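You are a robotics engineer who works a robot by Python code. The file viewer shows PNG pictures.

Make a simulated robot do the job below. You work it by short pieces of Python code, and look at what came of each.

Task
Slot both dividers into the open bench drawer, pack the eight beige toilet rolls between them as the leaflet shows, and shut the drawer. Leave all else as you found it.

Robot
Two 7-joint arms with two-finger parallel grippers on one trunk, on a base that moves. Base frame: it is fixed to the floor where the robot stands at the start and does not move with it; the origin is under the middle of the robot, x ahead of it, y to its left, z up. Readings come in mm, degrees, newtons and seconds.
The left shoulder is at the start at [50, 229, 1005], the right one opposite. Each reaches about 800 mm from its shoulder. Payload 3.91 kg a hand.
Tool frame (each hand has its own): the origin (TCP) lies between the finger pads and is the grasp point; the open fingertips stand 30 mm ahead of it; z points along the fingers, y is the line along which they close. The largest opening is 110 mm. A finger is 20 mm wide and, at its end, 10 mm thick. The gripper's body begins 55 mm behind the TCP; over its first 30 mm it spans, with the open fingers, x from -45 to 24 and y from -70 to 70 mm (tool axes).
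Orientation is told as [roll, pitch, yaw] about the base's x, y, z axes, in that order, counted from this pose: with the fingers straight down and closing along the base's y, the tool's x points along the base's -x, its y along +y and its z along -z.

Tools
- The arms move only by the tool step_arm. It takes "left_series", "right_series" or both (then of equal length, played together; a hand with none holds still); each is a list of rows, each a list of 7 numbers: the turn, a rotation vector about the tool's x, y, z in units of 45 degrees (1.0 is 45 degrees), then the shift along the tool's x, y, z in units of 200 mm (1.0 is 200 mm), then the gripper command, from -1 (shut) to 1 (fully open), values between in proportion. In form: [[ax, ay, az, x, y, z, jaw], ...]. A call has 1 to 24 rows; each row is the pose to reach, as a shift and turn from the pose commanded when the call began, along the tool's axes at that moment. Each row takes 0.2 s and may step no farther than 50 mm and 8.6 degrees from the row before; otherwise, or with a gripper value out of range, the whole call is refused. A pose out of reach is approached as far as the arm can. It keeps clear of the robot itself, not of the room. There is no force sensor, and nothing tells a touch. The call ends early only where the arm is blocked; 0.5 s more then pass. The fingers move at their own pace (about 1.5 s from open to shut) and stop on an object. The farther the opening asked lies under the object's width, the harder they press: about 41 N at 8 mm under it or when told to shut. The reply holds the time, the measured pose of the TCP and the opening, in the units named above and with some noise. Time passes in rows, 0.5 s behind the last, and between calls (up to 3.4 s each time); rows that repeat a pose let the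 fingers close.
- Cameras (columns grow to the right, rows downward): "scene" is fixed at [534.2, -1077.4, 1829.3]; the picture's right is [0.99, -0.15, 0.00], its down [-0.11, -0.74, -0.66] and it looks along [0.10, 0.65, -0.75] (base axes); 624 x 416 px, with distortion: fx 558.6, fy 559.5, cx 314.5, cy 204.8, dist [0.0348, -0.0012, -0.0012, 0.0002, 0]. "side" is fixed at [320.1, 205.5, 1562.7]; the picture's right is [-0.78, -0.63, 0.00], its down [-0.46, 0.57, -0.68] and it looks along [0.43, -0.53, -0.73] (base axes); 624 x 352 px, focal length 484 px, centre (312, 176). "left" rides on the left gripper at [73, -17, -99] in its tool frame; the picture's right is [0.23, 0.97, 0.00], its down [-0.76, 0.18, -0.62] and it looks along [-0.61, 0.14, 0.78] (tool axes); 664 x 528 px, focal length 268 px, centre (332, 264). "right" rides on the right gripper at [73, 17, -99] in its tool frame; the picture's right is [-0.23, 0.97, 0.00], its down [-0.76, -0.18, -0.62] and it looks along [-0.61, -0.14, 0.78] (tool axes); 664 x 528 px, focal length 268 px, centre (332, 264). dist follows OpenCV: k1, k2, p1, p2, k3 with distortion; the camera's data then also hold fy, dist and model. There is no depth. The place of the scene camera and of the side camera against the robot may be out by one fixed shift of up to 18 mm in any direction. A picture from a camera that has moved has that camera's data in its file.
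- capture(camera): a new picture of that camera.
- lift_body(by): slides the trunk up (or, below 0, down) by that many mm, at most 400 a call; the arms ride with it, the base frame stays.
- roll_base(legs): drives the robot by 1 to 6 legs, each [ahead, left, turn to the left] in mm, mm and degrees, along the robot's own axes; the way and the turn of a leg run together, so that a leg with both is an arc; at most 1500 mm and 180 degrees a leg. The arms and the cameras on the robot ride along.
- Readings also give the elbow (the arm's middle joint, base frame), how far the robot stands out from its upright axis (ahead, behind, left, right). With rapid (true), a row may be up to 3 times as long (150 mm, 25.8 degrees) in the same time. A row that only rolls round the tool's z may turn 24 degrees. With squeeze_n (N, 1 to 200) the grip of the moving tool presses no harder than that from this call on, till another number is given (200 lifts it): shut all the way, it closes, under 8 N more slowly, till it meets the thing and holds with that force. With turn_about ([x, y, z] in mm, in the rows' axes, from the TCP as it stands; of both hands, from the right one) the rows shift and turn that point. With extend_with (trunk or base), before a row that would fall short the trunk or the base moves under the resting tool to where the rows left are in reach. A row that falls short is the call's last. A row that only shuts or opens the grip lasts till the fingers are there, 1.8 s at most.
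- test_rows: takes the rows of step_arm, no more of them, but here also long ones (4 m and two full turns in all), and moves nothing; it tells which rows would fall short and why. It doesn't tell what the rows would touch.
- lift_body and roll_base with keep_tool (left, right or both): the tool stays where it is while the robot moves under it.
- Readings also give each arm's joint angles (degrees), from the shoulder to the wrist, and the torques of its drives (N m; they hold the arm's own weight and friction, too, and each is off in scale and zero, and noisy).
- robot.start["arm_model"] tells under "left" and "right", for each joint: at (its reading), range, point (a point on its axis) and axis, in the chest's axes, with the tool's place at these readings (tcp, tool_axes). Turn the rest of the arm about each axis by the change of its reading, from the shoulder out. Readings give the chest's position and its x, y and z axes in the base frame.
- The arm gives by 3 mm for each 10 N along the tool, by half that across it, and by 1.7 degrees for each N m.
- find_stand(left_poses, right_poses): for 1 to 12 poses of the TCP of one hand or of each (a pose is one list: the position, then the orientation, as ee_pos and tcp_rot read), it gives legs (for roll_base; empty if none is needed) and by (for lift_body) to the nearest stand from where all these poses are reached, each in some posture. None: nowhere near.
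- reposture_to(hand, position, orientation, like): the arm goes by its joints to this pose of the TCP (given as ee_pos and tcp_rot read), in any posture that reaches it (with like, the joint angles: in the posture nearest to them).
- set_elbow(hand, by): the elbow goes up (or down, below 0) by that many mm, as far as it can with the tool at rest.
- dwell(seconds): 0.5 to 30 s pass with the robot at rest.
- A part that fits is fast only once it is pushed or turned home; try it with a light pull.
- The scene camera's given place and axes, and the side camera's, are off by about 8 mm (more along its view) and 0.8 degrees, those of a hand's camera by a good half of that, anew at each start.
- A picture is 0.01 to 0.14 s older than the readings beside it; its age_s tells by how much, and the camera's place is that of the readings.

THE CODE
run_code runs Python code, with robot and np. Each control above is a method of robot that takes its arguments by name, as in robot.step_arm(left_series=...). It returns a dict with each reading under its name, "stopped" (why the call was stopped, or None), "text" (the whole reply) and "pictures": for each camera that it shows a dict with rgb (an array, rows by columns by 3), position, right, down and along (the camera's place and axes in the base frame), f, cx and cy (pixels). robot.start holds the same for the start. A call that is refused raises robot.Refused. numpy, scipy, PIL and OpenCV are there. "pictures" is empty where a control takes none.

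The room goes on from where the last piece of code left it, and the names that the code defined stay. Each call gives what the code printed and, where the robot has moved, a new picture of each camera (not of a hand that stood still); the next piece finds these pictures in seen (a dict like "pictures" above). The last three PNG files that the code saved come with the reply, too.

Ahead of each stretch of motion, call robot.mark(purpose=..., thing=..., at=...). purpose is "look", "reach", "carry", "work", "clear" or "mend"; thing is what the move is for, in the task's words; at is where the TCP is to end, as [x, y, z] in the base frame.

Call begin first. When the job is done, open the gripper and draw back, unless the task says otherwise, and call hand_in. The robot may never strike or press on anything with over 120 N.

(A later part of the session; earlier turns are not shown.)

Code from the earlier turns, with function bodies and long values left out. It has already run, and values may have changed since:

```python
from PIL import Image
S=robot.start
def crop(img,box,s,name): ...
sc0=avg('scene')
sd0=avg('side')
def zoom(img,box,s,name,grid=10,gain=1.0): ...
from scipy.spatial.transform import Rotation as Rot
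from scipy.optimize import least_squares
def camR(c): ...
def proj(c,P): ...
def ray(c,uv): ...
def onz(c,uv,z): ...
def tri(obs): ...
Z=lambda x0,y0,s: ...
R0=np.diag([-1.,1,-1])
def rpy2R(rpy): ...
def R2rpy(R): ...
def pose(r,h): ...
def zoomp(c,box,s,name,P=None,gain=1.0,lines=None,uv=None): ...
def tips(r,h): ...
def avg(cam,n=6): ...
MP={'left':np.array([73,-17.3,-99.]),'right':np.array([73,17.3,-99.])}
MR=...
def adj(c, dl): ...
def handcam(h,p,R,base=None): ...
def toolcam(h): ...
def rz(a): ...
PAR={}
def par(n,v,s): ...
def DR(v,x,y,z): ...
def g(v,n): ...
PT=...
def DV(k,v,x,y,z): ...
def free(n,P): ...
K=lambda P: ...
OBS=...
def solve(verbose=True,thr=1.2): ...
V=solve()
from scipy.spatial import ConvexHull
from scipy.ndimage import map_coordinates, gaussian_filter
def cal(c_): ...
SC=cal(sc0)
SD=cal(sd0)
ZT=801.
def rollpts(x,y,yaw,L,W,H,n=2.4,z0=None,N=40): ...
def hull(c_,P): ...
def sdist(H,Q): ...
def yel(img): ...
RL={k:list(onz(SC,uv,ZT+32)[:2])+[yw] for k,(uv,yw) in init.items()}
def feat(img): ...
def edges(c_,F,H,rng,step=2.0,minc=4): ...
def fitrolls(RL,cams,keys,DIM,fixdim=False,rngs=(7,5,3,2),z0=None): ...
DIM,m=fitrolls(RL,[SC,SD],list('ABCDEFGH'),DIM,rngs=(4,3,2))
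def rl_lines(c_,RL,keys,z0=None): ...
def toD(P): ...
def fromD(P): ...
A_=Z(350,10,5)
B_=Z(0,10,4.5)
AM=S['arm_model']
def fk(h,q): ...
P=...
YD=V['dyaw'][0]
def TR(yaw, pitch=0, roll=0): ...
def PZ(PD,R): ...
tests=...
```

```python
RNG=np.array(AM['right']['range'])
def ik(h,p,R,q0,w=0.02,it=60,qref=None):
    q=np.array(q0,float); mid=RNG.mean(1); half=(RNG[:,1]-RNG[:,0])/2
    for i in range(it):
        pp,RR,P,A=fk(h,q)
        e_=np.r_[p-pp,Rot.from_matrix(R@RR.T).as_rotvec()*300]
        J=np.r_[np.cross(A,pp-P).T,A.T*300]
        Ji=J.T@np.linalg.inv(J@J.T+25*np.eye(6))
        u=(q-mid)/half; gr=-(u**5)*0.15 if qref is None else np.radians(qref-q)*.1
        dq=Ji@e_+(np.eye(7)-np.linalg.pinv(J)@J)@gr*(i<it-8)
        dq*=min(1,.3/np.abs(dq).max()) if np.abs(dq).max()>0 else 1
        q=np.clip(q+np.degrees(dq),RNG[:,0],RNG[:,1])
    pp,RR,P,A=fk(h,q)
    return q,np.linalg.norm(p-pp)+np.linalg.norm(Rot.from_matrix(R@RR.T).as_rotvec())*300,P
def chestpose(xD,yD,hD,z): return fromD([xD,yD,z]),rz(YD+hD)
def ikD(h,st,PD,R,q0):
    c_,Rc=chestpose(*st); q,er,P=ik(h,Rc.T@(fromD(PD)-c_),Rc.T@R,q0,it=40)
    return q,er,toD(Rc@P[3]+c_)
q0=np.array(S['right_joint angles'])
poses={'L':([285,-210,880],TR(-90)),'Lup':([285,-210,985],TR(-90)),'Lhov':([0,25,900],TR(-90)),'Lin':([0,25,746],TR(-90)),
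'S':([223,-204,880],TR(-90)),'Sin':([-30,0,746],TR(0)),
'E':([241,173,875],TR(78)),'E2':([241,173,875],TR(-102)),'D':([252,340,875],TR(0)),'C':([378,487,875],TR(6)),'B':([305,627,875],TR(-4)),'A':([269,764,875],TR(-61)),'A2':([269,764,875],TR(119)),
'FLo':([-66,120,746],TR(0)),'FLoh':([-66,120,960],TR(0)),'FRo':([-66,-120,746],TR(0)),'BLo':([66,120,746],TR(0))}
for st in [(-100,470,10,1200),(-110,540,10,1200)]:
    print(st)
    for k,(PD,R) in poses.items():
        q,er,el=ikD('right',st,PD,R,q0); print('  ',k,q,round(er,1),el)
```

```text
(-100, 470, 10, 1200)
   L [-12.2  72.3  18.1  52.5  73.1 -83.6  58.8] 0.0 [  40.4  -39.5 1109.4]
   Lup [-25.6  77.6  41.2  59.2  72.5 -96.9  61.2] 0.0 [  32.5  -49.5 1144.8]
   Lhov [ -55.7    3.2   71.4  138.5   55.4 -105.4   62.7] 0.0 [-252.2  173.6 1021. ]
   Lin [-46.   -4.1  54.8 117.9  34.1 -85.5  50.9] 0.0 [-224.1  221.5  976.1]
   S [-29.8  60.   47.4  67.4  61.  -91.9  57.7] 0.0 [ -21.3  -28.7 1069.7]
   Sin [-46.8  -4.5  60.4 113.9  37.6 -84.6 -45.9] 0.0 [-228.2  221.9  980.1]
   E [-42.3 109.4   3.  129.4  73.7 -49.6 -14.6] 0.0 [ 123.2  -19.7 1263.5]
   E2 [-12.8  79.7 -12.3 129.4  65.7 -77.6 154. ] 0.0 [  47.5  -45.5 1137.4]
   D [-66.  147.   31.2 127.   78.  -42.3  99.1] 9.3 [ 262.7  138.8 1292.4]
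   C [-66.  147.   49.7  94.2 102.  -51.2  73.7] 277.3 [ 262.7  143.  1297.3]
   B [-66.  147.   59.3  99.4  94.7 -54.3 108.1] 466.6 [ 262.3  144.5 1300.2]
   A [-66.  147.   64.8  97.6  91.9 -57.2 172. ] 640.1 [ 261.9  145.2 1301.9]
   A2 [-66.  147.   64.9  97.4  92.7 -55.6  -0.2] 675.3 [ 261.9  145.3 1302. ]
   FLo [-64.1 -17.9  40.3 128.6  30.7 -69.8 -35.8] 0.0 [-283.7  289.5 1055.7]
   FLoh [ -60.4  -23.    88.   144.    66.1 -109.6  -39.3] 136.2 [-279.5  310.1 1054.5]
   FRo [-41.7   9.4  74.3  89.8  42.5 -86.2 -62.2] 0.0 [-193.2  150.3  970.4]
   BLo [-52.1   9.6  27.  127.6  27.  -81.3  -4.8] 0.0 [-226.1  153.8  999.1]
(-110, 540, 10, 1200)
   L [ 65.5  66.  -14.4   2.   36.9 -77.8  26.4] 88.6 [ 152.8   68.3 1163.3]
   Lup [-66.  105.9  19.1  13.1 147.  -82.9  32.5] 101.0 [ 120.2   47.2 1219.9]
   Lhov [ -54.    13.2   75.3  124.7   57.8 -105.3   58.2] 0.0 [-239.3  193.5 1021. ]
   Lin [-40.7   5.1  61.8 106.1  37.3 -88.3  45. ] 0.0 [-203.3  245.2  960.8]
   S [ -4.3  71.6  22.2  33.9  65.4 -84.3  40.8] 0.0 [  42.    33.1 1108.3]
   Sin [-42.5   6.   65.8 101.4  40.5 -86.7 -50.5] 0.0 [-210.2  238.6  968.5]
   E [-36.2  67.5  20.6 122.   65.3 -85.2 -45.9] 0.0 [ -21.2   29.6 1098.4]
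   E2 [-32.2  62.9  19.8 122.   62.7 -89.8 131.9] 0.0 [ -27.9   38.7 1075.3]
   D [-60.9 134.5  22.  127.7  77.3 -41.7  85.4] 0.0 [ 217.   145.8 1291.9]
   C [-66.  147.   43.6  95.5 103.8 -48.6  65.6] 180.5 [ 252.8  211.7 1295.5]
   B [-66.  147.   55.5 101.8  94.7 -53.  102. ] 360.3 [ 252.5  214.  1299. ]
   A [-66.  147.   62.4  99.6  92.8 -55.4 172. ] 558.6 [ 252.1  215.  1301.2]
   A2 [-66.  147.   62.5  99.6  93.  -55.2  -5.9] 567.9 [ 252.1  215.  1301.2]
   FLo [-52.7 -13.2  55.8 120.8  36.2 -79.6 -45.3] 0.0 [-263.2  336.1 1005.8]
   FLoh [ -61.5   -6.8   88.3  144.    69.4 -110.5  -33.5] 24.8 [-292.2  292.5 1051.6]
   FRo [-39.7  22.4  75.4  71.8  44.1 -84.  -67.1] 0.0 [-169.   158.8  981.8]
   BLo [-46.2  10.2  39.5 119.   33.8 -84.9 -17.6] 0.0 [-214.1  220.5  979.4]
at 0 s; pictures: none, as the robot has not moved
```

```python
seeds=[q0,np.array([60,40,-30,70,70,-100,0.]),np.array([80,10,-60,80,70,-100,60.]),np.array([0,30,30,90,40,-90,0.]),np.array([40,70,-20,60,70,-90,0.])]
def margin(q): return np.min(np.r_[q-RNG[:,0],RNG[:,1]-q])
def best(h,st,PD,R):
    o=[ikD(h,st,PD,R,s_) for s_ in seeds]
    return min(o,key=lambda t:(t[1]>1)*1000+t[1]-margin(t[0]))
for st in [(-100,480,0,1200),(-110,530,15,1180)]:
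    print(st)
    for k,(PD,R) in poses.items():
        q,er,el=best('right',st,PD,R); print('  ',k,q,round(er,1),el,round(margin(q)))
```

```text
(-100, 480, 0, 1200)
   L [ 47.   69.9 -49.2  41.6  81.2 -79.6  57.5] 0.0 [  47.3  -34.9 1127.1] 35
   Lup [ 58.2  76.  -48.9  49.7  77.9 -92.9  60.7] 0.0 [  33.1  -46.2 1164. ] 22
   Lhov [ 25.9 128.8 -90.7 138.   71.  -26.9 110.6] 0.0 [-128.4   -3.2 1360.4] 6
   Lin [-38.9   4.1  46.1 117.4  29.4 -90.4  52.7] 0.0 [-232.9  214.6  951.5] 25
   S [ 32.1  85.5 -53.4  60.9  97.2 -69.6  62.7] 0.0 [ -18.5  -56.8 1172.1] 45
   Sin [  4.   99.3 -89.7 114.2  16.3 -15.6  74.4] 0.0 [ -52.1  -58.2 1230.2] 30
   E [ 49.1  72.5 -71.9 122.1  68.6 -78.6 -28.1] 0.0 [  38.3  -38.9 1131.6] 22
   E2 [ 30.3  69.  -49.9 122.1  65.2 -85.3 149. ] 0.0 [  24.3  -32.9 1098. ] 22
   D [ 62.6  43.1 -86.2 119.4  65.2 -86.7  76.3] 0.0 [ 163.6   53.7 1090.6] 25
   C [ 70.5   9.2 -87.1  75.4  71.4 -85.   60.5] 0.0 [ 241.8  220.9 1097.7] 30
   B [ 69.3 -12.5 -90.1  65.6  69.7 -85.7  82.9] 0.0 [ 229.   337.5 1094.3] 11
   A [ 63.1 -23.  -83.1  41.4  58.6 -88.5 138. ] 224.6 [ 198.7  390.4 1076.5] 0
   A2 [ 66.2 -23.  -88.5  41.5  65.5 -86.  -40.7] 219.4 [ 204.1  390.5 1088.2] 0
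   FLo [-18.2  89.5 -75.2 129.8  -5.2 -40.4  93.8] 0.0 [ -52.2  -58.8 1177.4] 14
   FLoh [ -62.9   -6.7   74.5  144.    64.1 -110.2  -25. ] 179.7 [-323.7  267.7 1054. ] 0
   FRo [-21.4  99.6 -75.2  91.1  41.5  10.4  51.4] 0.0 [ -33.5  -57.9 1228.4] 45
   BLo [ 11.1  85.3 -76.9 125.1  34.9 -45.8  62.9] 0.0 [ -37.   -56.4 1156.7] 19
(-110, 530, 15, 1180)
   L [ 34.3  72.4  16.5  10.6  36.8 -83.9  31.5] 4.1 [ 137.8   51.6 1117.8] 9
   Lup [-29.7  93.5  13.2  24.8 106.3 -85.9  40.5] 0.0 [ 105.1   30.5 1190.7] 23
   Lhov [ -56.7    7.3   82.8  126.6   61.3 -107.2   56.6] 0.0 [-232.1  199.  1010.6] 8
   Lin [-15.  102.  -91.6 109.7 113.8  18.2  79.7] 0.0 [  87.8   27.7 1223.6] 34
   S [  54.3   97.7 -101.4   42.9  130.8  -64.    39.9] 0.0 [  58.1   17.2 1189.6] 33
   Sin [-44.2   0.4  73.2 104.6  42.  -89.4 -52.6] 0.0 [-201.6  246.4  953.8] 22
   E [ 32.4 105.5 -67.3 127.1  79.6 -55.2 -35.1] 0.0 [  48.6   21.1 1239.2] 17
   E2 [ 25.1 106.5 -61.5 127.1  80.4 -52.9 145.4] 0.0 [  54.9   24.2 1248.4] 17
   D [ 44.6  73.4 -67.3 133.   66.7 -82.9  73.6] 0.0 [ 150.4   60.5 1109.8] 11
   C [ 68.6  39.5 -82.3  98.   72.9 -86.2  66.9] 0.0 [ 272.   206.8 1090.5] 29
   B [ 72.   17.  -88.8  93.2  72.6 -86.9  95.5] 0.0 [ 293.9  327.3 1087. ] 28
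   A [ 64.6 -10.3 -78.4  66.7  60.6 -94.  149.3] 0.0 [ 243.   464.6 1054. ] 13
   A2 [ 74.3  -9.4 -91.7  66.7  75.4 -84.7 -26.9] 0.0 [ 260.5  465.1 1097.5] 14
   FLo [  -9.5   94.  -104.8  123.8  -42.5  -37.4  139.9] 0.0 [  73.4   20.5 1183.2] 20
   FLoh [ -62.5  -13.4   97.3  144.    75.  -112.3  -36.5] 25.0 [-279.6  301.9 1041. ] 0
   FRo [ -12.3   90.6 -113.2   74.9   69.1   38.4   40.7] 0.0 [  67.2   19.3 1166.8] 34
   BLo [  2.6 101.2 -89.4 123.5   8.3 -22.5  97.4] 0.0 [  75.6   23.8 1220.8] 20
at 0 s; pictures: none, as the robot has not moved
```

```python
posesR={'L':([285,-259,880],TR(90)),'Lup':([285,-259,975],TR(90)),'Lhov':([0,-25,900],TR(90)),'Lin':([0,-25,746],TR(90)),
'S':([223,-264,880],TR(90)),'Sup':([223,-264,950],TR(90)),'Sin':([-30,0,746],TR(0)),
'F':([423,-217,875],TR(62)),'G':([578,-139,875],TR(-6)),'Gup':([578,-139,940],TR(-6)),'H':([617,-276,875],TR(17)),'mid':([280,-150,940],TR(0)),
'FLo':([-66,120,746],TR(0)),'FLoh':([-66,120,860],TR(0)),'FRo':([-66,-120,746],TR(0))}
seeds=[q0,np.array([60,40,-30,70,70,-100,0.]),np.array([30,40,0,80,60,-95,0.])]
def best(h,st,PD,R):
    o=[ikD(h,st,PD,R,s_) for s_ in seeds]
    return min(o,key=lambda t:(t[1]>1)*1000+t[1]-margin(t[0]))
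for st in [(-120,-470,90,1130),(-100,-480,80,1130),(-130,-470,100,1130)]:
    c_,Rc=chestpose(*st); print(st,toD(c_+Rc@[50,-229,0]))
    for k,(PD,R) in posesR.items():
        q,er,el=best('right',st,PD,R); print('  ',k,q,round(er,1),el,round(margin(q)))
```

```text
(-120, -470, 90, 1130) [ 109. -420. 1130.]
   L [ 21.6 120.7 -55.9 140.1  86.5 -49.   31. ] 0.0 [ 384.1 -462.6 1267.9] 4
   Lup [ 47.6 125.1 -53.1 141.1 104.9 -72.5  21.3] 0.0 [ 371.7 -534.  1250.3] 3
   Lhov [ 78.5  34.7 -82.8 102.8  80.9 -92.6  67.3] 0.0 [ 269.2 -158.7 1079.3] 22
   Lin [ 50.1  29.1 -70.9  91.8  55.8 -88.5  57.2] 0.0 [ 243.1 -201.   955.1] 27
   S [ -46.4   59.7   38.3  144.    69.1 -101.3   36.2] 50.5 [ 383.  -514.5 1018.3] 0
   Sup [ -44.5   66.    55.7  144.    89.  -108.9   41.9] 63.8 [ 398.8 -490.  1042.8] 0
   Sin [  37.6   13.6  -47.1   83.1   35.7 -100.6  133.7] 0.0 [ 167.4 -223.4  896.7] 14
   F [ 25.2 115.2 -59.5 110.8 103.4 -53.6  26.4] 0.0 [ 396.9 -460.5 1239.5] 32
   G [-36.6  99.4   8.1  59.  112.4 -69.9  64.7] 0.0 [ 414.5 -372.4 1160.9] 29
   Gup [-18.7  94.2  11.8  60.7  96.9 -85.9  67.5] 0.0 [ 417.9 -392.8 1149.2] 29
   H [-34.1  64.7  57.2  66.6  62.6 -99.1  28.7] 0.0 [ 396.5 -476.8 1026.8] 16
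   mid [-25.   83.3  28.6 124.5  86.9 -96.2 121.3] 0.0 [ 418.  -415.3 1098.5] 19
   FLo [ 59.8  -6.5 -46.8  29.7  36.6 -83.1 117.4] 0.0 [  59.7 -148.2  987.8] 17
   FLoh [ 67.    1.  -53.2  48.2  48.5 -98.3 126.2] 0.0 [  98.5 -129.8 1019.5] 17
   FRo [  20.6   11.9  -47.2  106.3   24.5 -110.5  142.9] 0.0 [ 158.3 -299.8  847.8] 4
(-100, -480, 80, 1130) [ 134.2 -470.5 1130. ]
   L [  1.4  92.5 -16.8 135.8  80.6 -77.5  36.4] 0.0 [ 442.8 -505.7 1138.3] 8
   Lup [  9.8 107.3  -9.2 136.8 102.6 -78.4  32.6] 0.0 [ 427.5 -517.9 1221. ] 7
   Lhov [ 81.   16.3 -85.3  87.9  81.2 -91.8  61.1] 0.0 [ 253.1 -187.3 1083.8] 23
   Lin [ 55.4  11.8 -75.6  76.4  55.7 -87.7  51. ] 0.0 [ 222.2 -226.3  959.3] 27
   S [ 28.5  78.  -41.1 142.8  74.  -91.2  49.5] 0.0 [ 438.8 -473.4 1069.1] 1
   Sup [ 45.6  79.5 -40.6 144.   90.1 -99.1  51.5] 3.4 [ 442.5 -463.9 1092.3] 0
   Sin [ 46.2  -1.1 -55.6  65.5  36.2 -95.4 129.6] 0.0 [ 152.3 -238.9  923.8] 20
   F [ -0.5  94.5 -15.1 108.3  89.4 -73.8  35.8] 0.0 [ 442.4 -505.1 1148.9] 36
   G [ 51.5  64.8 -38.9  55.9  68.7 -93.7  69.3] 0.0 [ 426.4 -398.5 1053.1] 21
   Gup [  63.4   67.8  -46.6   57.6   71.6 -100.1   70.4] 0.0 [ 432.8 -398.2 1083.8] 15
   H [  7.9  93.5 -26.   69.3  99.9 -74.4  39.9] 0.0 [ 442.3 -508.2 1142.4] 41
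   mid [-38.3 123.8  25.3 117.2 106.9 -63.2 121.5] 0.0 [ 404.9 -390.7 1259.8] 23
   FLo [ 62.3 -17.5 -47.6  19.2  30.3 -80.3 115.4] 96.2 [  74.6 -191.8 1006.4] 6
   FLoh [ 73.5 -18.  -48.6  21.4  39.5 -90.5 116.2] 61.9 [  75.  -173.7 1060.1] 5
   FRo [  29.1    1.7  -56.5   93.3   26.1 -107.3  140.8] 0.0 [ 154.6 -311.2  864.1] 8
(-130, -470, 100, 1130) [  86.8 -381.  1130. ]
   L [ 29.  134.5 -78.1 141.2  88.6 -37.1  22.2] 0.0 [ 334.8 -433.8 1309.6] 3
   Lup [ -63.7   44.3   88.3  142.3   91.8 -115.    17.2] 0.7 [ 346.4 -524.2 1037.2] 0
   Lhov [ 72.3  50.8 -76.  113.4  79.8 -94.4  70.8] 0.0 [ 276.3 -142.1 1070.3] 21
   Lin [ 41.8  43.3 -63.2 102.1  55.7 -87.8  61.2] 0.0 [ 254.6 -183.5  958.6] 27
   S [ -56.5   35.2   56.4  144.    66.  -107.7   21.3] 75.9 [ 310.6 -541.7  986.3] 0
   Sup [ -58.2   44.1   76.7  144.    88.5 -114.3   30. ] 87.6 [ 343.4 -513.7 1015.7] 0
   Sin [  29.5   25.8  -39.2   94.6   38.2 -101.8  137.9] 0.0 [ 182.  -208.2  890. ] 13
   F [ -50.    43.9   67.8  110.8   66.1 -106.2   14.8] 0.0 [ 338.8 -495.5  988.8] 9
   G [-29.5  68.7  51.6  58.7  63.6 -96.7  58.9] 0.0 [ 383.4 -366.7 1038.6] 18
   Gup [ -32.8   72.3   61.7   60.3   62.7 -105.2   59.2] 0.0 [ 388.9 -362.1 1059.9] 10
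   H [ -40.1   55.6   79.4   61.7   50.5 -103.7   18.1] 0.0 [ 367.1 -432.5 1006.1] 11
   mid [ -46.1   62.3   59.8  128.5   81.  -109.4  114.5] 0.0 [ 379.9 -416.6 1033.3] 6
   FLo [ 48.9  11.4 -40.   55.5  35.7 -92.3 124.1] 0.0 [  92.7 -135.4  939.9] 23
   FLoh [  60.6   19.2  -50.1   67.3   52.4 -102.9  133.8] 0.0 [ 126.9 -104.1  995. ] 12
   FRo [  12.    19.7  -37.6  115.5   24.6 -111.3  145.5] 0.0 [ 164.9 -289.1  843.7] 4
at 0 s; pictures: none, as the robot has not moved
```

```python
def arc_leg(cur,goal):
    # cur, goal: x,y,heading in the base frame -> leg as a constant twist
    th=np.radians((goal[2]-cur[2]+180)%360-180); dd=(rz(-cur[2])@np.r_[np.array(goal[:2])-cur[:2],0])[:2]
    if abs(th)<1e-3: return [float(dd[0]),float(dd[1]),float(np.degrees(th))]
    M=np.array([[np.sin(th),-(1-np.cos(th))],[1-np.cos(th),np.sin(th)]])/th
    v=np.linalg.solve(M,dd); return [float(v[0]),float(v[1]),float(np.degrees(th))]
def show(r):
    print('t',r['time_s'],'stopped',r['stopped'])
    for h in('left','right'):
        print(h,'D',toD(r[h+'_ee_pos']),'rpy',np.array(r[h+'_tcp_rot'])-[0,0,V['dyaw'][0]],'w',r[h+'_grip_width'],'q',r[h+'_joint angles'],'elb',toD(r[h+'_elbow']))
    b_=r['robot x, y, heading']; print('base D',toD([b_[0],b_[1],0])[:2],round(b_[2]-V['dyaw'][0],1),'chest z',r['chest position'][2],'out',r['stands out'])
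goal=np.r_[fromD([-170,-460,0])[:2],85+YD]
leg=arc_leg(np.array([0,0,0.]),goal); print(leg)
robot.mark(purpose='reach',thing='long divider',at=[float(x) for x in fromD([285,-209,880])])
r=robot.lift_body(by=110); show(r)
r=robot.roll_base(legs=[leg]); show(r); print(r['text']); LAST=r
```

```text
[-299.5707047596766, -998.0666111006304, 92.37053093082733]
t 1.9 stopped None
left D [-179.4  315.7  938.7] rpy [ 0.   0.  -7.5] w 110.0 q [67.9, 3.9, -66.9, 104.5, 72.1, -115.1, 92.1] elb [-151.3  590.9 1005.5]
right D [-301.5  -38.   993.7] rpy [ 0.   0.1 -7.3] w 110.0 q [-27.5, 75.4, 50.4, 129.6, 93.9, -115.2, 31.0] elb [-556.5 -126.  1055.8]
base D [-521.4  406.3] -7.3 chest z 1117.1 out [409.0, 295.0, 295.0, 599.0]
t 10.9 stopped None
left D [ -99.1 -113.1  939.9] rpy [-0.1  0.  84.5] w 110.0 q [68.0, 3.9, -66.8, 104.5, 72.2, -115.2, 92.1] elb [-374.2  -94.9 1008.3]
right D [ 258.5 -222.8  994.5] rpy [ 0.   0.  84.4] w 110.0 q [-27.5, 75.4, 50.4, 129.6, 94.0, -115.2, 31.0] elb [ 357.9 -477.3 1054.7]
base D [-175.7 -456.7] 84.4 chest z 1115.4 out [409.0, 295.0, 296.0, 598.0]
time_s: 10.9
left_ee_pos: [484.8, -458.9, 939.9]
left_tcp_rot: [-0.1, 0.0, 91.9]
left_grip_width: 110.0
left_joint angles: [68.0, 3.9, -66.8, 104.5, 72.2, -115.2, 92.1]
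left_joint torques: [11.43, -2.03, 5.45, 2.08, 0.08, -0.08, -0.09]
left_elbow: [209.7, -476.2, 1008.3]
right_ee_pos: [853.6, -521.8, 994.5]
right_tcp_rot: [0.0, 0.0, 91.8]
right_grip_width: 110.0
right_joint angles: [-27.5, 75.4, 50.4, 129.6, 94.0, -115.2, 31.0]
right_joint torques: [3.5, 6.91, 5.82, -0.43, -0.03, 0.0, -0.02]
right_elbow: [984.8, -761.5, 1054.7]
trunk travel left (down, up): [-337.0, 166.0]
robot x, y, heading: [453.0, -809.5, 91.8]
stands out: [409.0, 295.0, 296.0, 598.0]
chest position: [452.4, -808.8, 1115.4]
chest axes: [[-0.0309, 0.9995, -0.0002], [-0.9995, -0.0309, -0.0004], [-0.0004, 0.0002, 1.0]]
cut short: leg 1
at 11 s; pictures: scene, right, left, side
```

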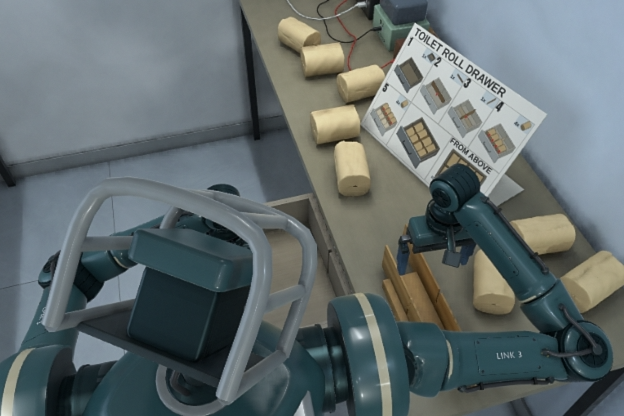

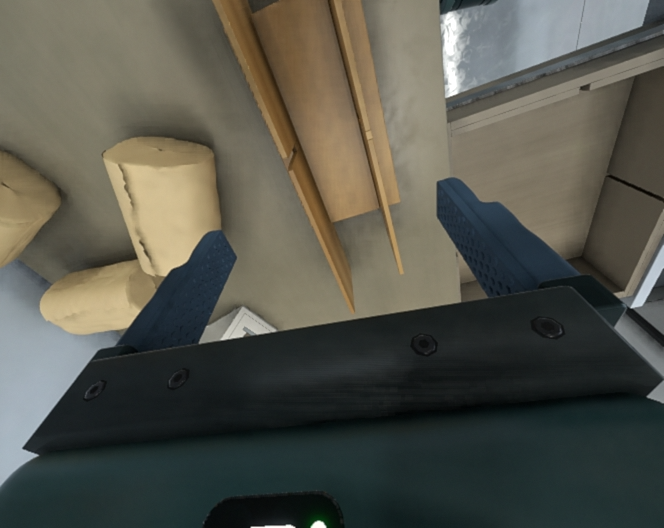

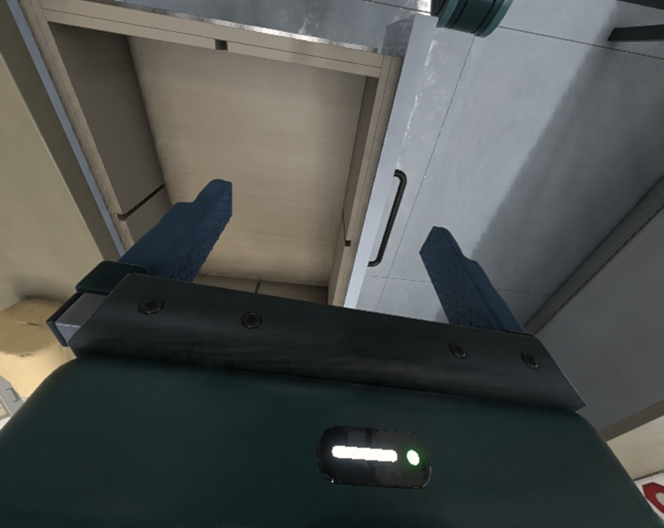

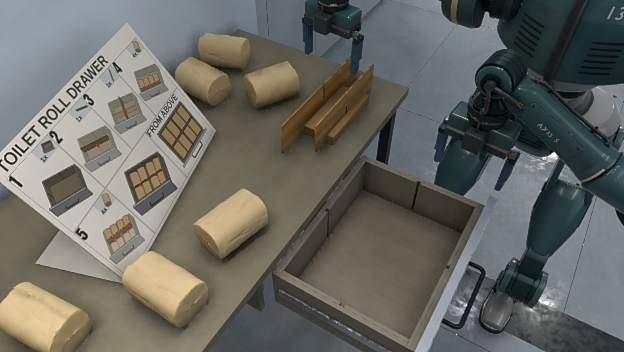

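```python
NP=[0]
def shot(cam,n=6):
    p=avg(cam,n)
    if cam in('left','right'):
        NP[0]+=1; p['nz']='nz%d'%NP[0]
    return p
def use(p):
    if p.get('nz') and p['nz'] not in PAR: par(p['nz'],np.zeros(6),[.1,.1,.1,.7,.7,.7])
def cal(c_):
    cc=adj(c_,V[c_['cam']])
    return adj(cc,V[c_['nz']]) if c_.get('nz') in V else cc
l1=shot('left'); r1=shot('right'); sd1=shot('side'); sc1=shot('scene')
df=np.abs(sd1['rgb'].astype(int)-sd0['rgb']).sum(2); Image.fromarray(np.clip(df*3,0,255).astype(np.uint8)).resize((1248,704)).save('c.png')
KP=np.array([PT[k](V) for k in PT])
zoomp(cal(l1),(0,0,440,330),3,'a.png',KP,gain=1.4)
zoomp(cal(r1),(200,0,664,330),3,'b.png',KP,gain=1.4)
```

```text
at 11 s; pictures: c.png, a.png, b.png
```

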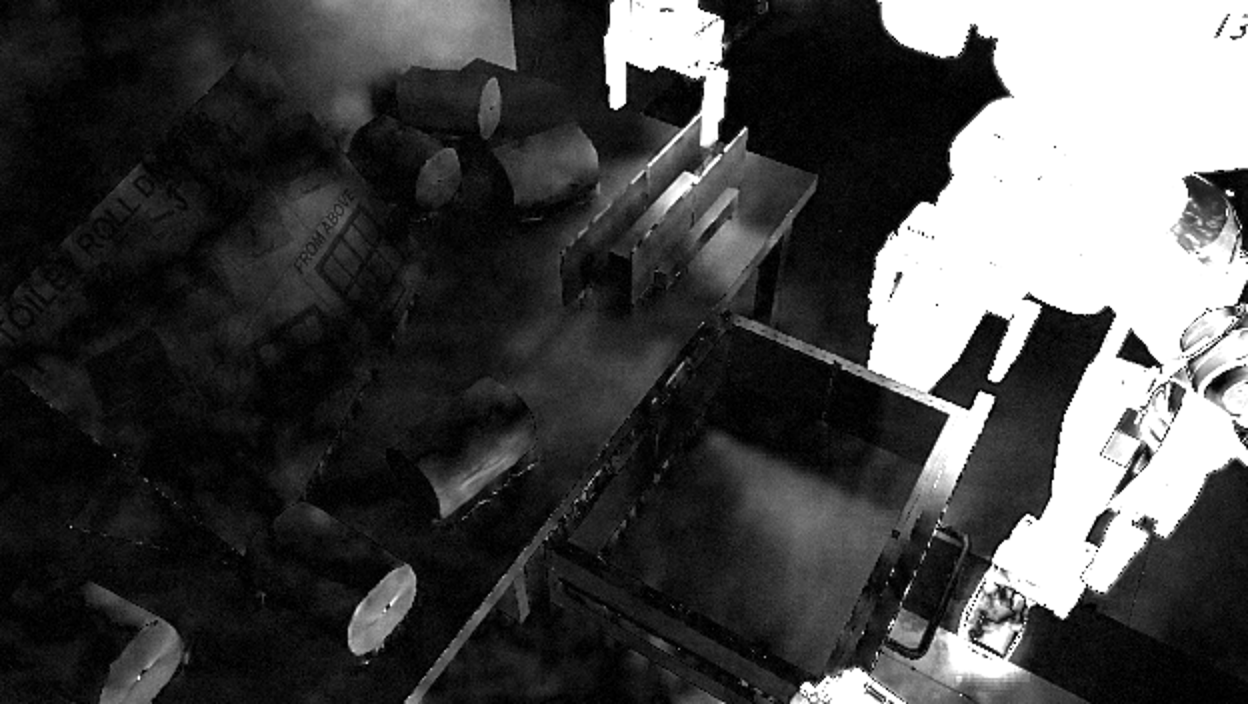

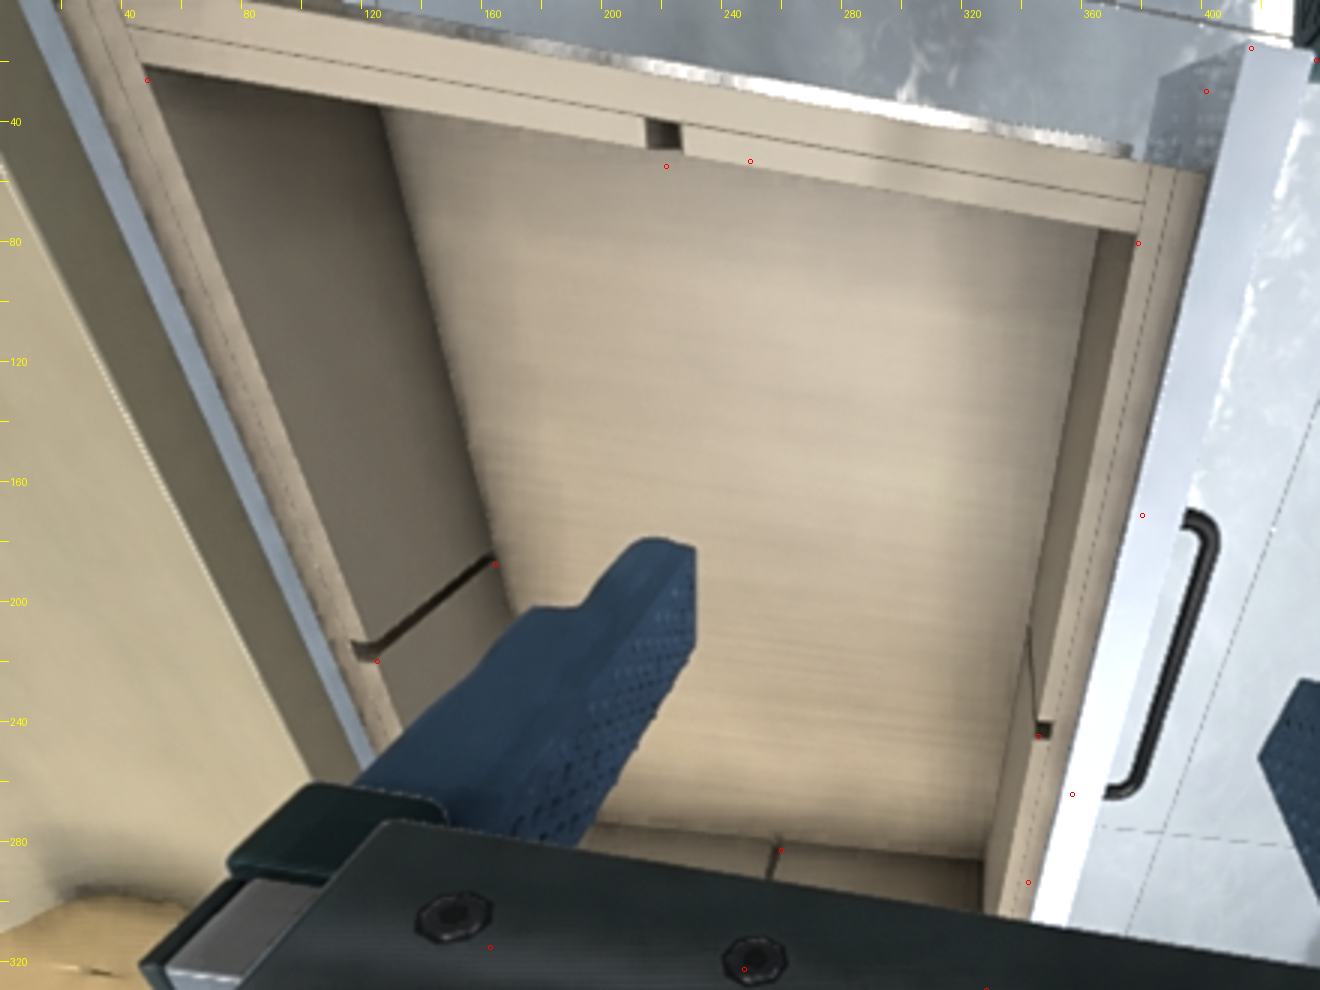

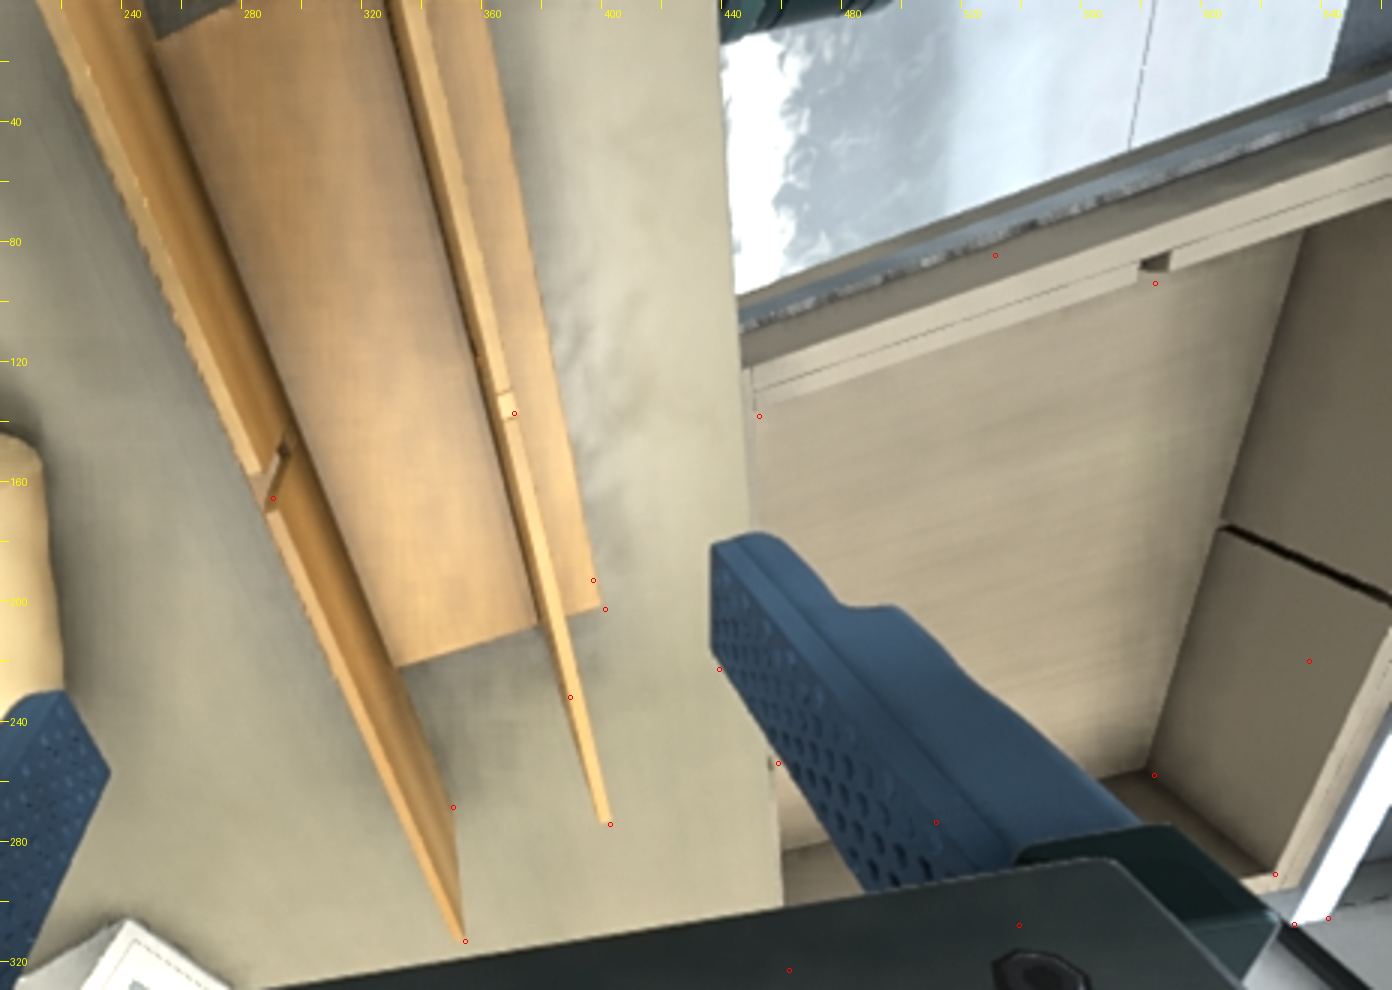

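```python
from PIL import ImageDraw
def sheet(items,name,half=15,s=10,cols=4,gain=1.3):
    n=len(items); W=2*half*s; rows=(n+cols-1)//cols
    out=Image.new('RGB',(W*min(cols,n),W*rows)); fs=[]
    for i,it in enumerate(items):
        c_,uv=it[:2]; x0,y0=int(round(uv[0]))-half,int(round(uv[1]))-half
        a_=np.array(Image.fromarray(c_['rgb']).crop((x0,y0,x0+2*half,y0+2*half))).astype(float)
        lo,hi=np.percentile(a_,1),np.percentile(a_,99.5); a_=np.clip((a_-lo)/(hi-lo+1)*240+8,0,255).astype(np.uint8)
        im=Image.fromarray(a_).resize((W,W),Image.BICUBIC); d_=ImageDraw.Draw(im); d_.rectangle([0,0,W-1,W-1],outline=(255,255,0)); d_.text((4,4),str(i),fill=(255,255,0))
        if len(it)>2:
            for L in it[2]:
                q=(proj(c_,L)-[x0,y0])*s
                if len(q)==1: d_.ellipse([q[0,0]-2,q[0,1]-2,q[0,0]+2,q[0,1]+2],outline=(255,0,0))
                else: d_.line([tuple(t) for t in q],fill=(255,0,0))
        ox,oy=(i%cols)*W,(i//cols)*W; out.paste(im,(ox,oy)); fs.append((x0,y0,ox,oy))
    out.save(name)
    def back(X,Y):
        i=int(Y//W)*cols+int(X//W); x0,y0,ox,oy=fs[i]; return np.array([x0+(X-ox)/s,y0+(Y-oy)/s])
    return back
bk=sheet([(l1,(221,45)),(l1,(48,21)),(l1,(379,78)),(l1,(122,217)),(l1,(347,243)),(l1,(164,186)),(l1,(259,281)),(l1,(328,286)),
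          (r1,(585,88)),(r1,(451,135)),(r1,(608,175)),(r1,(625,292)),(r1,(288,162)),(r1,(368,135)),(r1,(353,310)),(r1,(401,272))],'a.png')
```

```text
at 11 s; pictures: a.png
```

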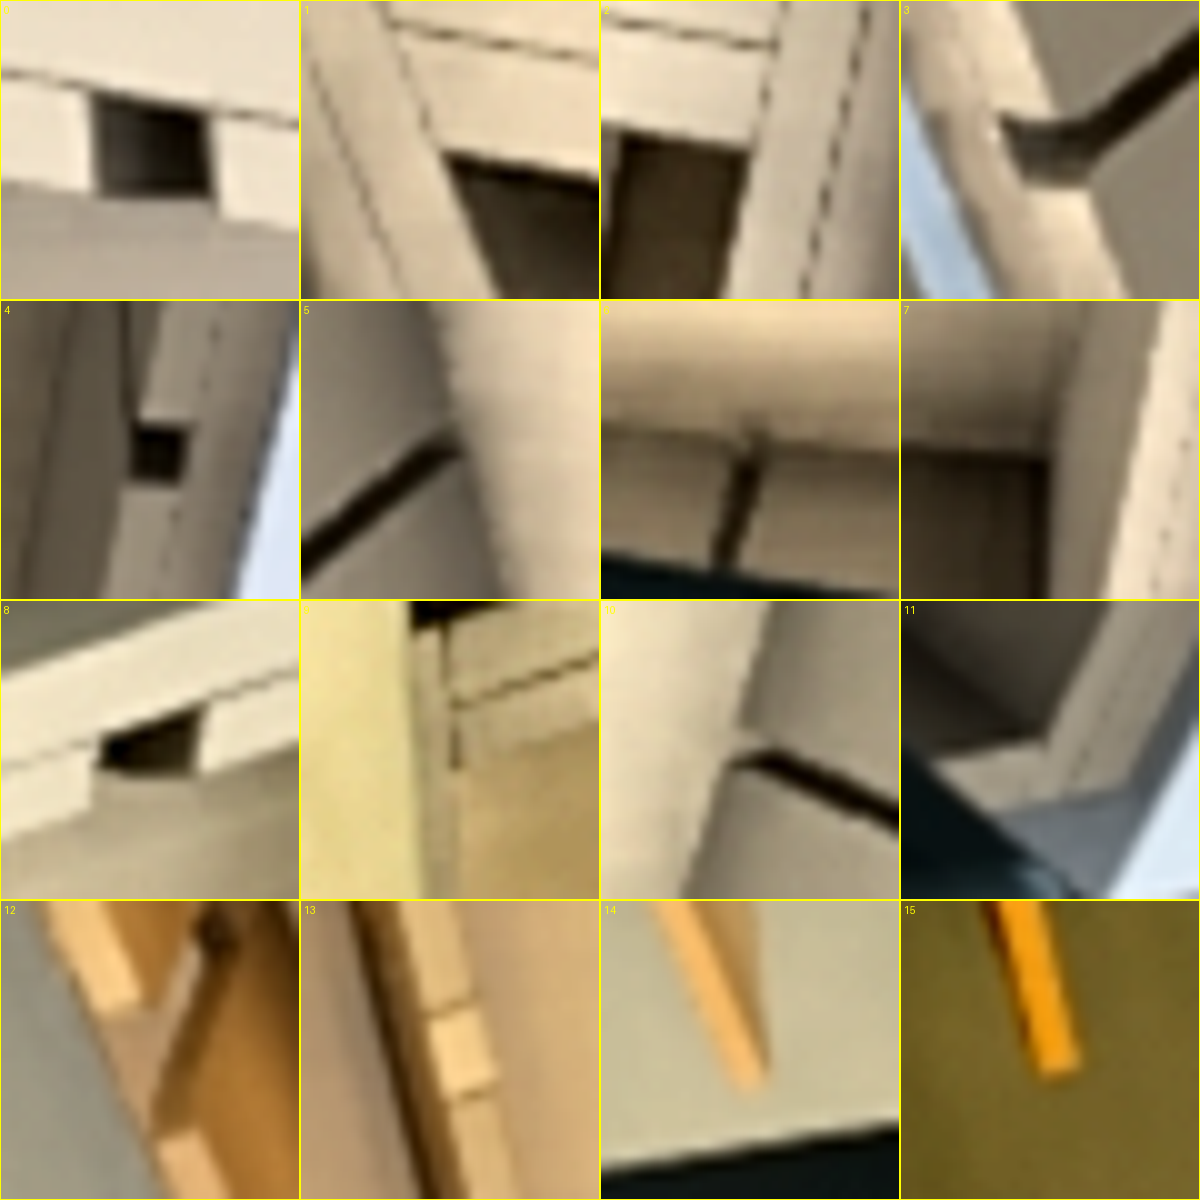

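```python
np.set_printoptions(precision=2,suppress=True,linewidth=150)
par('sw',9,5); par('sdp',8,5); par('th',5,3); par('nw',9,4)
def slot(wall,side,out,z=0):
    def f(v):
        s_=side*g(v,'sw')/2; o=out*g(v,'sdp'); zz=g(v,'dfl') if z else 0
        return {'R':lambda:DR(v,s_,-g(v,'dW')-o,zz),'L':lambda:DR(v,s_,g(v,'dW')+o,zz),'B':lambda:DR(v,g(v,'dD')+o,s_,zz),'F':lambda:DR(v,-g(v,'dD')-o,s_,zz)}[wall]()
    return f
def dv(k,sx,sy): return lambda v:DV(k,v,sx*g(v,'th')/2,sy*g(v,'nw')/2,0)
PT['FLbot']=lambda v:DR(v,-g(v,'dD'),g(v,'dW'),g(v,'dfl')); PT['sFbot']=lambda v:DR(v,-g(v,'dD'),0,g(v,'dfl'))
use(l1); use(r1)
OBS+=[(l1,slot('R',1,1),bk(88,91),.4),(l1,slot('R',-1,1),bk(210,112),.4),(l1,slot('R',1,0),bk(94,194),.4),(l1,slot('R',-1,0),bk(220,217),.4),
(l1,'BR',bk(442,150),.4),(l1,'FR',bk(751,149),.4),
(l1,slot('B',-1,1),bk(997,115),.5),(l1,slot('B',-1,0),bk(1059,121),.5),(l1,slot('B',1,1),bk(1026,183),.5),(l1,slot('B',1,0),bk(1087,189),.5),
(l1,slot('F',-1,0),bk(138,418),.4),(l1,slot('F',-1,1),bk(191,426),.4),(l1,slot('F',1,0),bk(126,483),.4),(l1,slot('F',1,1),bk(179,489),.4),
(l1,slot('B',1,0,1),bk(465,452),.7),(l1,'sLbot',bk(752,443),.7),(l1,'FLbot',bk(1050,459),.5),
(r1,slot('R',1,1),bk(100,741),.5),(r1,slot('R',-1,1),bk(207,704),.4),(r1,slot('R',1,0),bk(90,808),.5),(r1,slot('R',-1,0),bk(198,774),.4),
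(r1,'BR',bk(459,771),.5),(r1,slot('F',1,0,1),bk(729,765),.7),(r1,'FL',bk(1044,738),.4),
(r1,dv('L',1,-1),bk(100,1020),.5),(r1,dv('L',-1,-1),bk(143,1003),.5),(r1,dv('L',1,1),bk(156,1142),.5),(r1,dv('L',-1,1),bk(196,1127),.5),
(r1,dv('S',1,-1),bk(425,1020),.5),(r1,dv('S',-1,-1),bk(477,1004),.5),(r1,dv('S',1,1),bk(448,1103),.5),(r1,dv('S',-1,1),bk(499,1088),.5),
(r1,'L+',bk(754,1090),.5),(r1,'S+',bk(1061,1075),.4)]
w3=Z(200,0,3); OBS+=[(r1,'rack+f',w3(602,606),.6),(r1,'pLi',w3(1290,926),.7),(l1,'pRi',Z(0,0,3)(1249,38),.8)]
V=solve()
```

```text
res 46 side sRbot [-0.79  1.3 ]
res 54 right pRb [-2.28  0.92]
res 56 right sF [1.18 0.57]
res 60 right - [-0.24  1.88]
res 61 right - [ 0.14 -1.45]
res 84 left - [0.09 1.32]
res 94 right - [0.48 1.2 ]
res 95 right - [0.63 1.27]
res 96 right - [-0.73 -1.14]
res 97 right - [-0.37 -1.19]
res 98 right - [-0.19 -1.2 ]
res 99 right - [-0.33 -1.45]
res 100 right - [0.24 1.71]
res 101 right - [0.08 1.44]
scene [  0.82  -0.8   -0.36   1.23 -10.51  -1.45] +- [0.17 0.17 0.12 3.81 3.67 2.11]
side [ 0.37  0.11  0.07 -0.87 -4.18  0.28] +- [0.17 0.18 0.12 3.39 3.21 1.95]
left [ 0.34 -0.1   0.17 -1.22  1.84 -1.11] +- [0.16 0.13 0.12 0.52 0.54 0.72]
right [ 0.03  0.04 -0.3   2.18 -0.4   9.28] +- [0.13 0.12 0.11 0.46 0.49 0.65]
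dc [ 569.61 -334.96  763.09] +- [0.5  0.56 0.83]
dyaw [7.23] +- [0.1]
dD [130.51] +- [0.27]
dW [171.44] +- [0.32]
dfl [-96.75] +- [0.84]
pxo [-164.11] +- [0.55]
pxi [-147.08] +- [0.48]
pW [214.15] +- [0.43]
ptop [6.31] +- [0.66]
pbot [-129.9] +- [1.27]
hW [75.8] +- [1.11]
hz [-60.08] +- [1.57]
zt [884.11] +- [0.97]
Lc [ 882.52 -531.36] +- [0.8  0.82]
Lyaw [7.32] +- [0.16]
LL [175.89] +- [0.57]
Sc [ 821.17 -538.94] +- [0.71 0.76]
Syaw [7.39] +- [0.17]
SL [134.87] +- [0.49]
dh [80.12] +- [1.01]
rack+f [ 791.36 -452.82  824.45] +- [0.81 0.96 1.36]
rack-f [ 813.66 -629.16  823.13] +- [1.22 1.2  1.73]
rack+fb [ 791.5  -453.26  800.59] +- [1.12 1.18 1.63]
nl0 [ 0.01  0.    0.02 -0.07  0.17  0.01] +- [0.09 0.09 0.1  0.65 0.64 0.68]
nr0 [ 0.02  0.05  0.02 -0.19  0.11 -0.22] +- [0.09 0.09 0.09 0.62 0.6  0.61]
sw [9.53] +- [0.22]
sdp [6.61] +- [0.16]
th [3.58] +- [0.29]
nw [7.65] +- [0.46]
nz1 [ 0.04 -0.02  0.01 -0.07  0.62 -0.24] +- [0.09 0.09 0.09 0.54 0.61 0.62]
nz2 [-0.02 -0.03 -0.03  0.05 -0.22  0.26] +- [0.09 0.09 0.09 0.64 0.62 0.63]
at 11 s; pictures: none, as the robot has not moved
```

```python
YD=V['dyaw'][0]
for n,(A,B) in {'Lnotch':((121,1011),(176,1134)),'Sseam':((451,1012),(473,1095)),'Lth':((100,1020),(143,1003)),'Sth':((425,1020),(477,1004))}.items():
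    print(n,toD(onz(cal(r1),bk(*A),884)),toD(onz(cal(r1),bk(*B),884)))
def toolfromcam(c_):
    h=c_['cam']; R=camR(c_).T@MR[h]; U,_,Vt=np.linalg.svd(R); R=U@Vt; return c_['position']-R@MP[h],R
for c_ in(l1,r1):
    p,R=toolfromcam(c_); print(p,R2rpy(R),LAST[c_['cam']+'_ee_pos'],LAST[c_['cam']+'_tcp_rot'])
from scipy.spatial.transform import Slerp
CMD={}; JAW={'left':110.,'right':110.}
def resync(r,hs=('left','right')):
    for h in hs: CMD[h]=pose(r,h)
resync(LAST)
def dense(start,wps,rad=40):
    # wps: (p,R,width); corners are rounded
    P=[start[0]]+[np.array(w[0],float) for w in wps]; Rs=[start[1]]+[w[1] for w in wps]; Ws=[start[2]]+[w[2] for w in wps]
    n=len(P); sl=Slerp(np.arange(n),Rot.from_matrix(np.array(Rs)))
    lin=lambda u:np.array([np.interp(u,np.arange(n),[p[i] for p in P]) for i in range(3)]).T
    U=np.linspace(0,n-1,(n-1)*200+1); Q=lin(U); UR=U.copy()
    rads=rad if np.ndim(rad) else [rad]*(n-2)
    for i in range(1,n-1):
        la=np.linalg.norm(P[i]-P[i-1]); lb=np.linalg.norm(P[i+1]-P[i])
        if min(la,lb)<1e-6 or rads[i-1]<=0: continue
        fa=min(.5,rads[i-1]/la); fb=min(.5,rads[i-1]/lb); m=(U>=i-fa)&(U<=i+fb); t=((U[m]-(i-fa))/(fa+fb))[:,None]
        Q[m]=(1-t)**2*lin(i-fa)+2*t*(1-t)*P[i]+t**2*lin(i+fb)
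    return Q,sl(UR),np.interp(U,np.arange(n),Ws)
def plan(h,wps,v=42,w=7.5,rad=40,n=None,ease=(1,2)):
    Q,RR,W=dense((CMD[h][0],CMD[h][1],JAW[h]),wps,rad)
    c_=np.maximum(np.linalg.norm(np.diff(Q,axis=0),axis=1)/v,np.degrees((RR[1:]*RR[:-1].inv()).magnitude())/w)+1e-9
    s_=np.r_[0,np.cumsum(c_)]; tot=s_[-1]
    N=n or max(1,int(np.ceil(tot+(ease[0]+ease[1])*.5)))
    k=np.arange(N)+1.; sp=np.minimum(1,np.minimum(k/(ease[0]+1),(N+1-k)/(ease[1]+1))); S_=np.cumsum(sp)/sp.sum()*tot
    idx=np.clip(np.searchsorted(s_,S_-1e-9),0,len(s_)-1); idx[-1]=len(s_)-1
    return [(Q[i],RR[int(i)].as_matrix(),W[i]) for i in idx]
def rows(h,seq):
    p0,R0_=CMD[h]
    return [[float(x) for x in np.r_[Rot.from_matrix(R0_.T@R).as_rotvec(degrees=True)/45,R0_.T@(p-p0)/200,np.clip(w/55-1,-1,1)]] for p,R,w in seq]
def test(**seqs):
    r=robot.test_rows(**{h+'_series':rows(h,s_[:24]) for h,s_ in seqs.items()}); print(r['text']); return r
def go(opts=None,quiet=False,**seqs):
    global LAST
    N=max(len(s_) for s_ in seqs.values()); seqs={h:list(s_)+[s_[-1]]*(N-len(s_)) for h,s_ in seqs.items()}
    for i in range(0,N,24):
        r=robot.step_arm(**{h+'_series':rows(h,s_[i:i+24]) for h,s_ in seqs.items()},**(opts or {})); LAST=r; bad=False
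        for h,s_ in seqs.items():
            p,R,w=s_[i:i+24][-1]; CMD[h]=(p,R); JAW[h]=w; pm,Rm=pose(r,h)
            er=rz(-YD)@(pm-p); ea=rz(-YD)@Rot.from_matrix(Rm@R.T).as_rotvec(degrees=True)
            print(h,'D',toD(pm),'err',er,ea,'w',r[h+'_grip_width'],'q',r[h+'_joint angles'],'tq',r[h+'_joint torques'])
            bad|=np.linalg.norm(er)>8
        extra=[l for l in r['text'].split('\n') if not l.startswith(('left_','right_','time_s','trunk travel','robot x','stands out','chest'))]
        if extra or r['stopped']: print('!!',r['stopped'],extra)
        if bad or r['stopped']: raise RuntimeError('off path')
    return r
def mark(purpose,thing,P): robot.mark(purpose=purpose,thing=thing,at=[float(x) for x in P])
def basepose(r):
    Rc=np.array(r['chest axes']).T; c_=np.array(r['chest position']); return np.r_[c_[:2],0],rz(np.degrees(np.arctan2(Rc[1,0],Rc[0,0])))
bp,bR=basepose(LAST)
gL=DV('L',V,0,25,-10); RLg=rz(V['Lyaw'][0]+90)@R0
park=bp+bR@[230,370,930]
sl_=plan('left',[(bp+bR@[340,180,940],CMD['left'][1],110),(park,CMD['left'][1],110)],rad=100)
sr_=plan('right',[(gL+[0,0,62],RLg,34)],v=20,n=len(sl_))
print(len(sl_)); test(left=sl_,right=sr_)
```

```text
Lnotch [ 285.78 -238.99  884.  ] [ 285.69 -229.45  884.  ]
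Sseam [ 223.94 -236.94  884.  ] [ 223.77 -231.24  884.  ]
Lth [ 287.51 -238.9   884.  ] [ 284.02 -238.99  884.  ]
Sth [ 225.76 -237.02  884.  ] [ 222.12 -236.85  884.  ]
[ 484.84 -458.91  938.  ] [-0.01 -0.16 91.79] [484.8, -458.9, 939.9] [-0.1, 0.0, 91.9]
[ 854.01 -521.49  994.35] [-0.05 -0.11 91.85] [853.6, -521.8, 994.5] [0.0, 0.0, 91.8]
12
every row is in reach
at 11 s; pictures: scene, side
```

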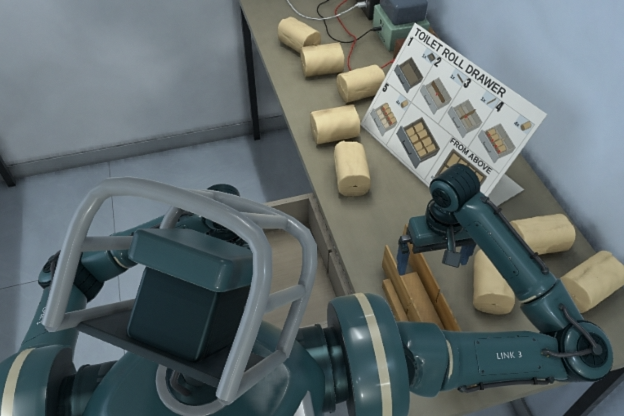

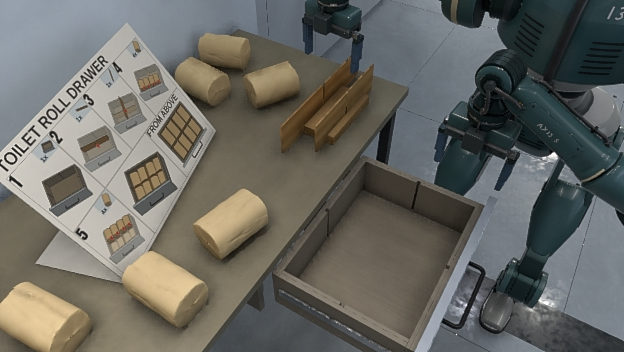

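```python
sr_=plan('right',[(gL+[0,0,65],RLg,34),(gL,RLg,34)],v=13,rad=25,n=len(sl_))
for p,R,w in sr_: print(toD(p),round(w))
mark('reach','long divider',gL)
r=go(left=sl_,right=sr_)
r2=shot('right'); use(r2)
def divlines(k,v=None):
    v=v or V; t=g(v,'th')/2; L=g(v,k+'L')
    return [np.array([DV(k,v,s_*t,y,0) for y in np.linspace(-70,L,12)]) for s_ in(1,-1)]
zoomp(cal(r2),(150,0,500,330),3,'a.png',lines=divlines('L')+divlines('S'),P=np.array([dv('L',sx,sy)(V) for sx in(1,-1) for sy in (1.25,-1.25)]))
```

```text
[ 260.98 -219.9   988.96] 102
[ 266.19 -217.64  978.44] 88
[ 271.54 -215.32  967.63] 73
[ 276.7  -213.09  957.02] 59
[ 280.86 -211.29  946.02] 44
[ 283.8  -210.02  934.35] 34
[ 285.38 -209.34  922.32] 34
[ 285.68 -209.21  910.18] 34
[ 285.68 -209.21  898.16] 34
[ 285.68 -209.21  886.13] 34
[ 285.68 -209.21  878.01] 34
[ 285.68 -209.21  874.11] 34
left D [-523.15 -189.84  929.1 ] err [-0.81  1.36 -0.9 ] [-0.01 -0.1  -0.1 ] w 110.0 q [78.7, 107.9, -80.3, 143.3, 91.3, -86.5, 35.5] tq [1.39, 1.08, 4.7, 0.34, 0.07, -0.19, -0.04]
right D [ 286.86 -209.19  873.2 ] err [ 1.18  0.02 -0.91] [ 0.2   0.   -0.02] w 34.3 q [-40.7, 70.4, 39.1, 124.3, 75.9, -95.5, 15.4] tq [3.09, 5.67, 7.17, 1.98, 0.07, -0.06, 0.01]
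!! None ["left joints allow a turn about the tool's z of: [200.0, -130.0]", "right joints allow a turn about the tool's z of: [160.0, -190.0]"]
at 14 s; pictures: scene, right, left, side, a.png
```

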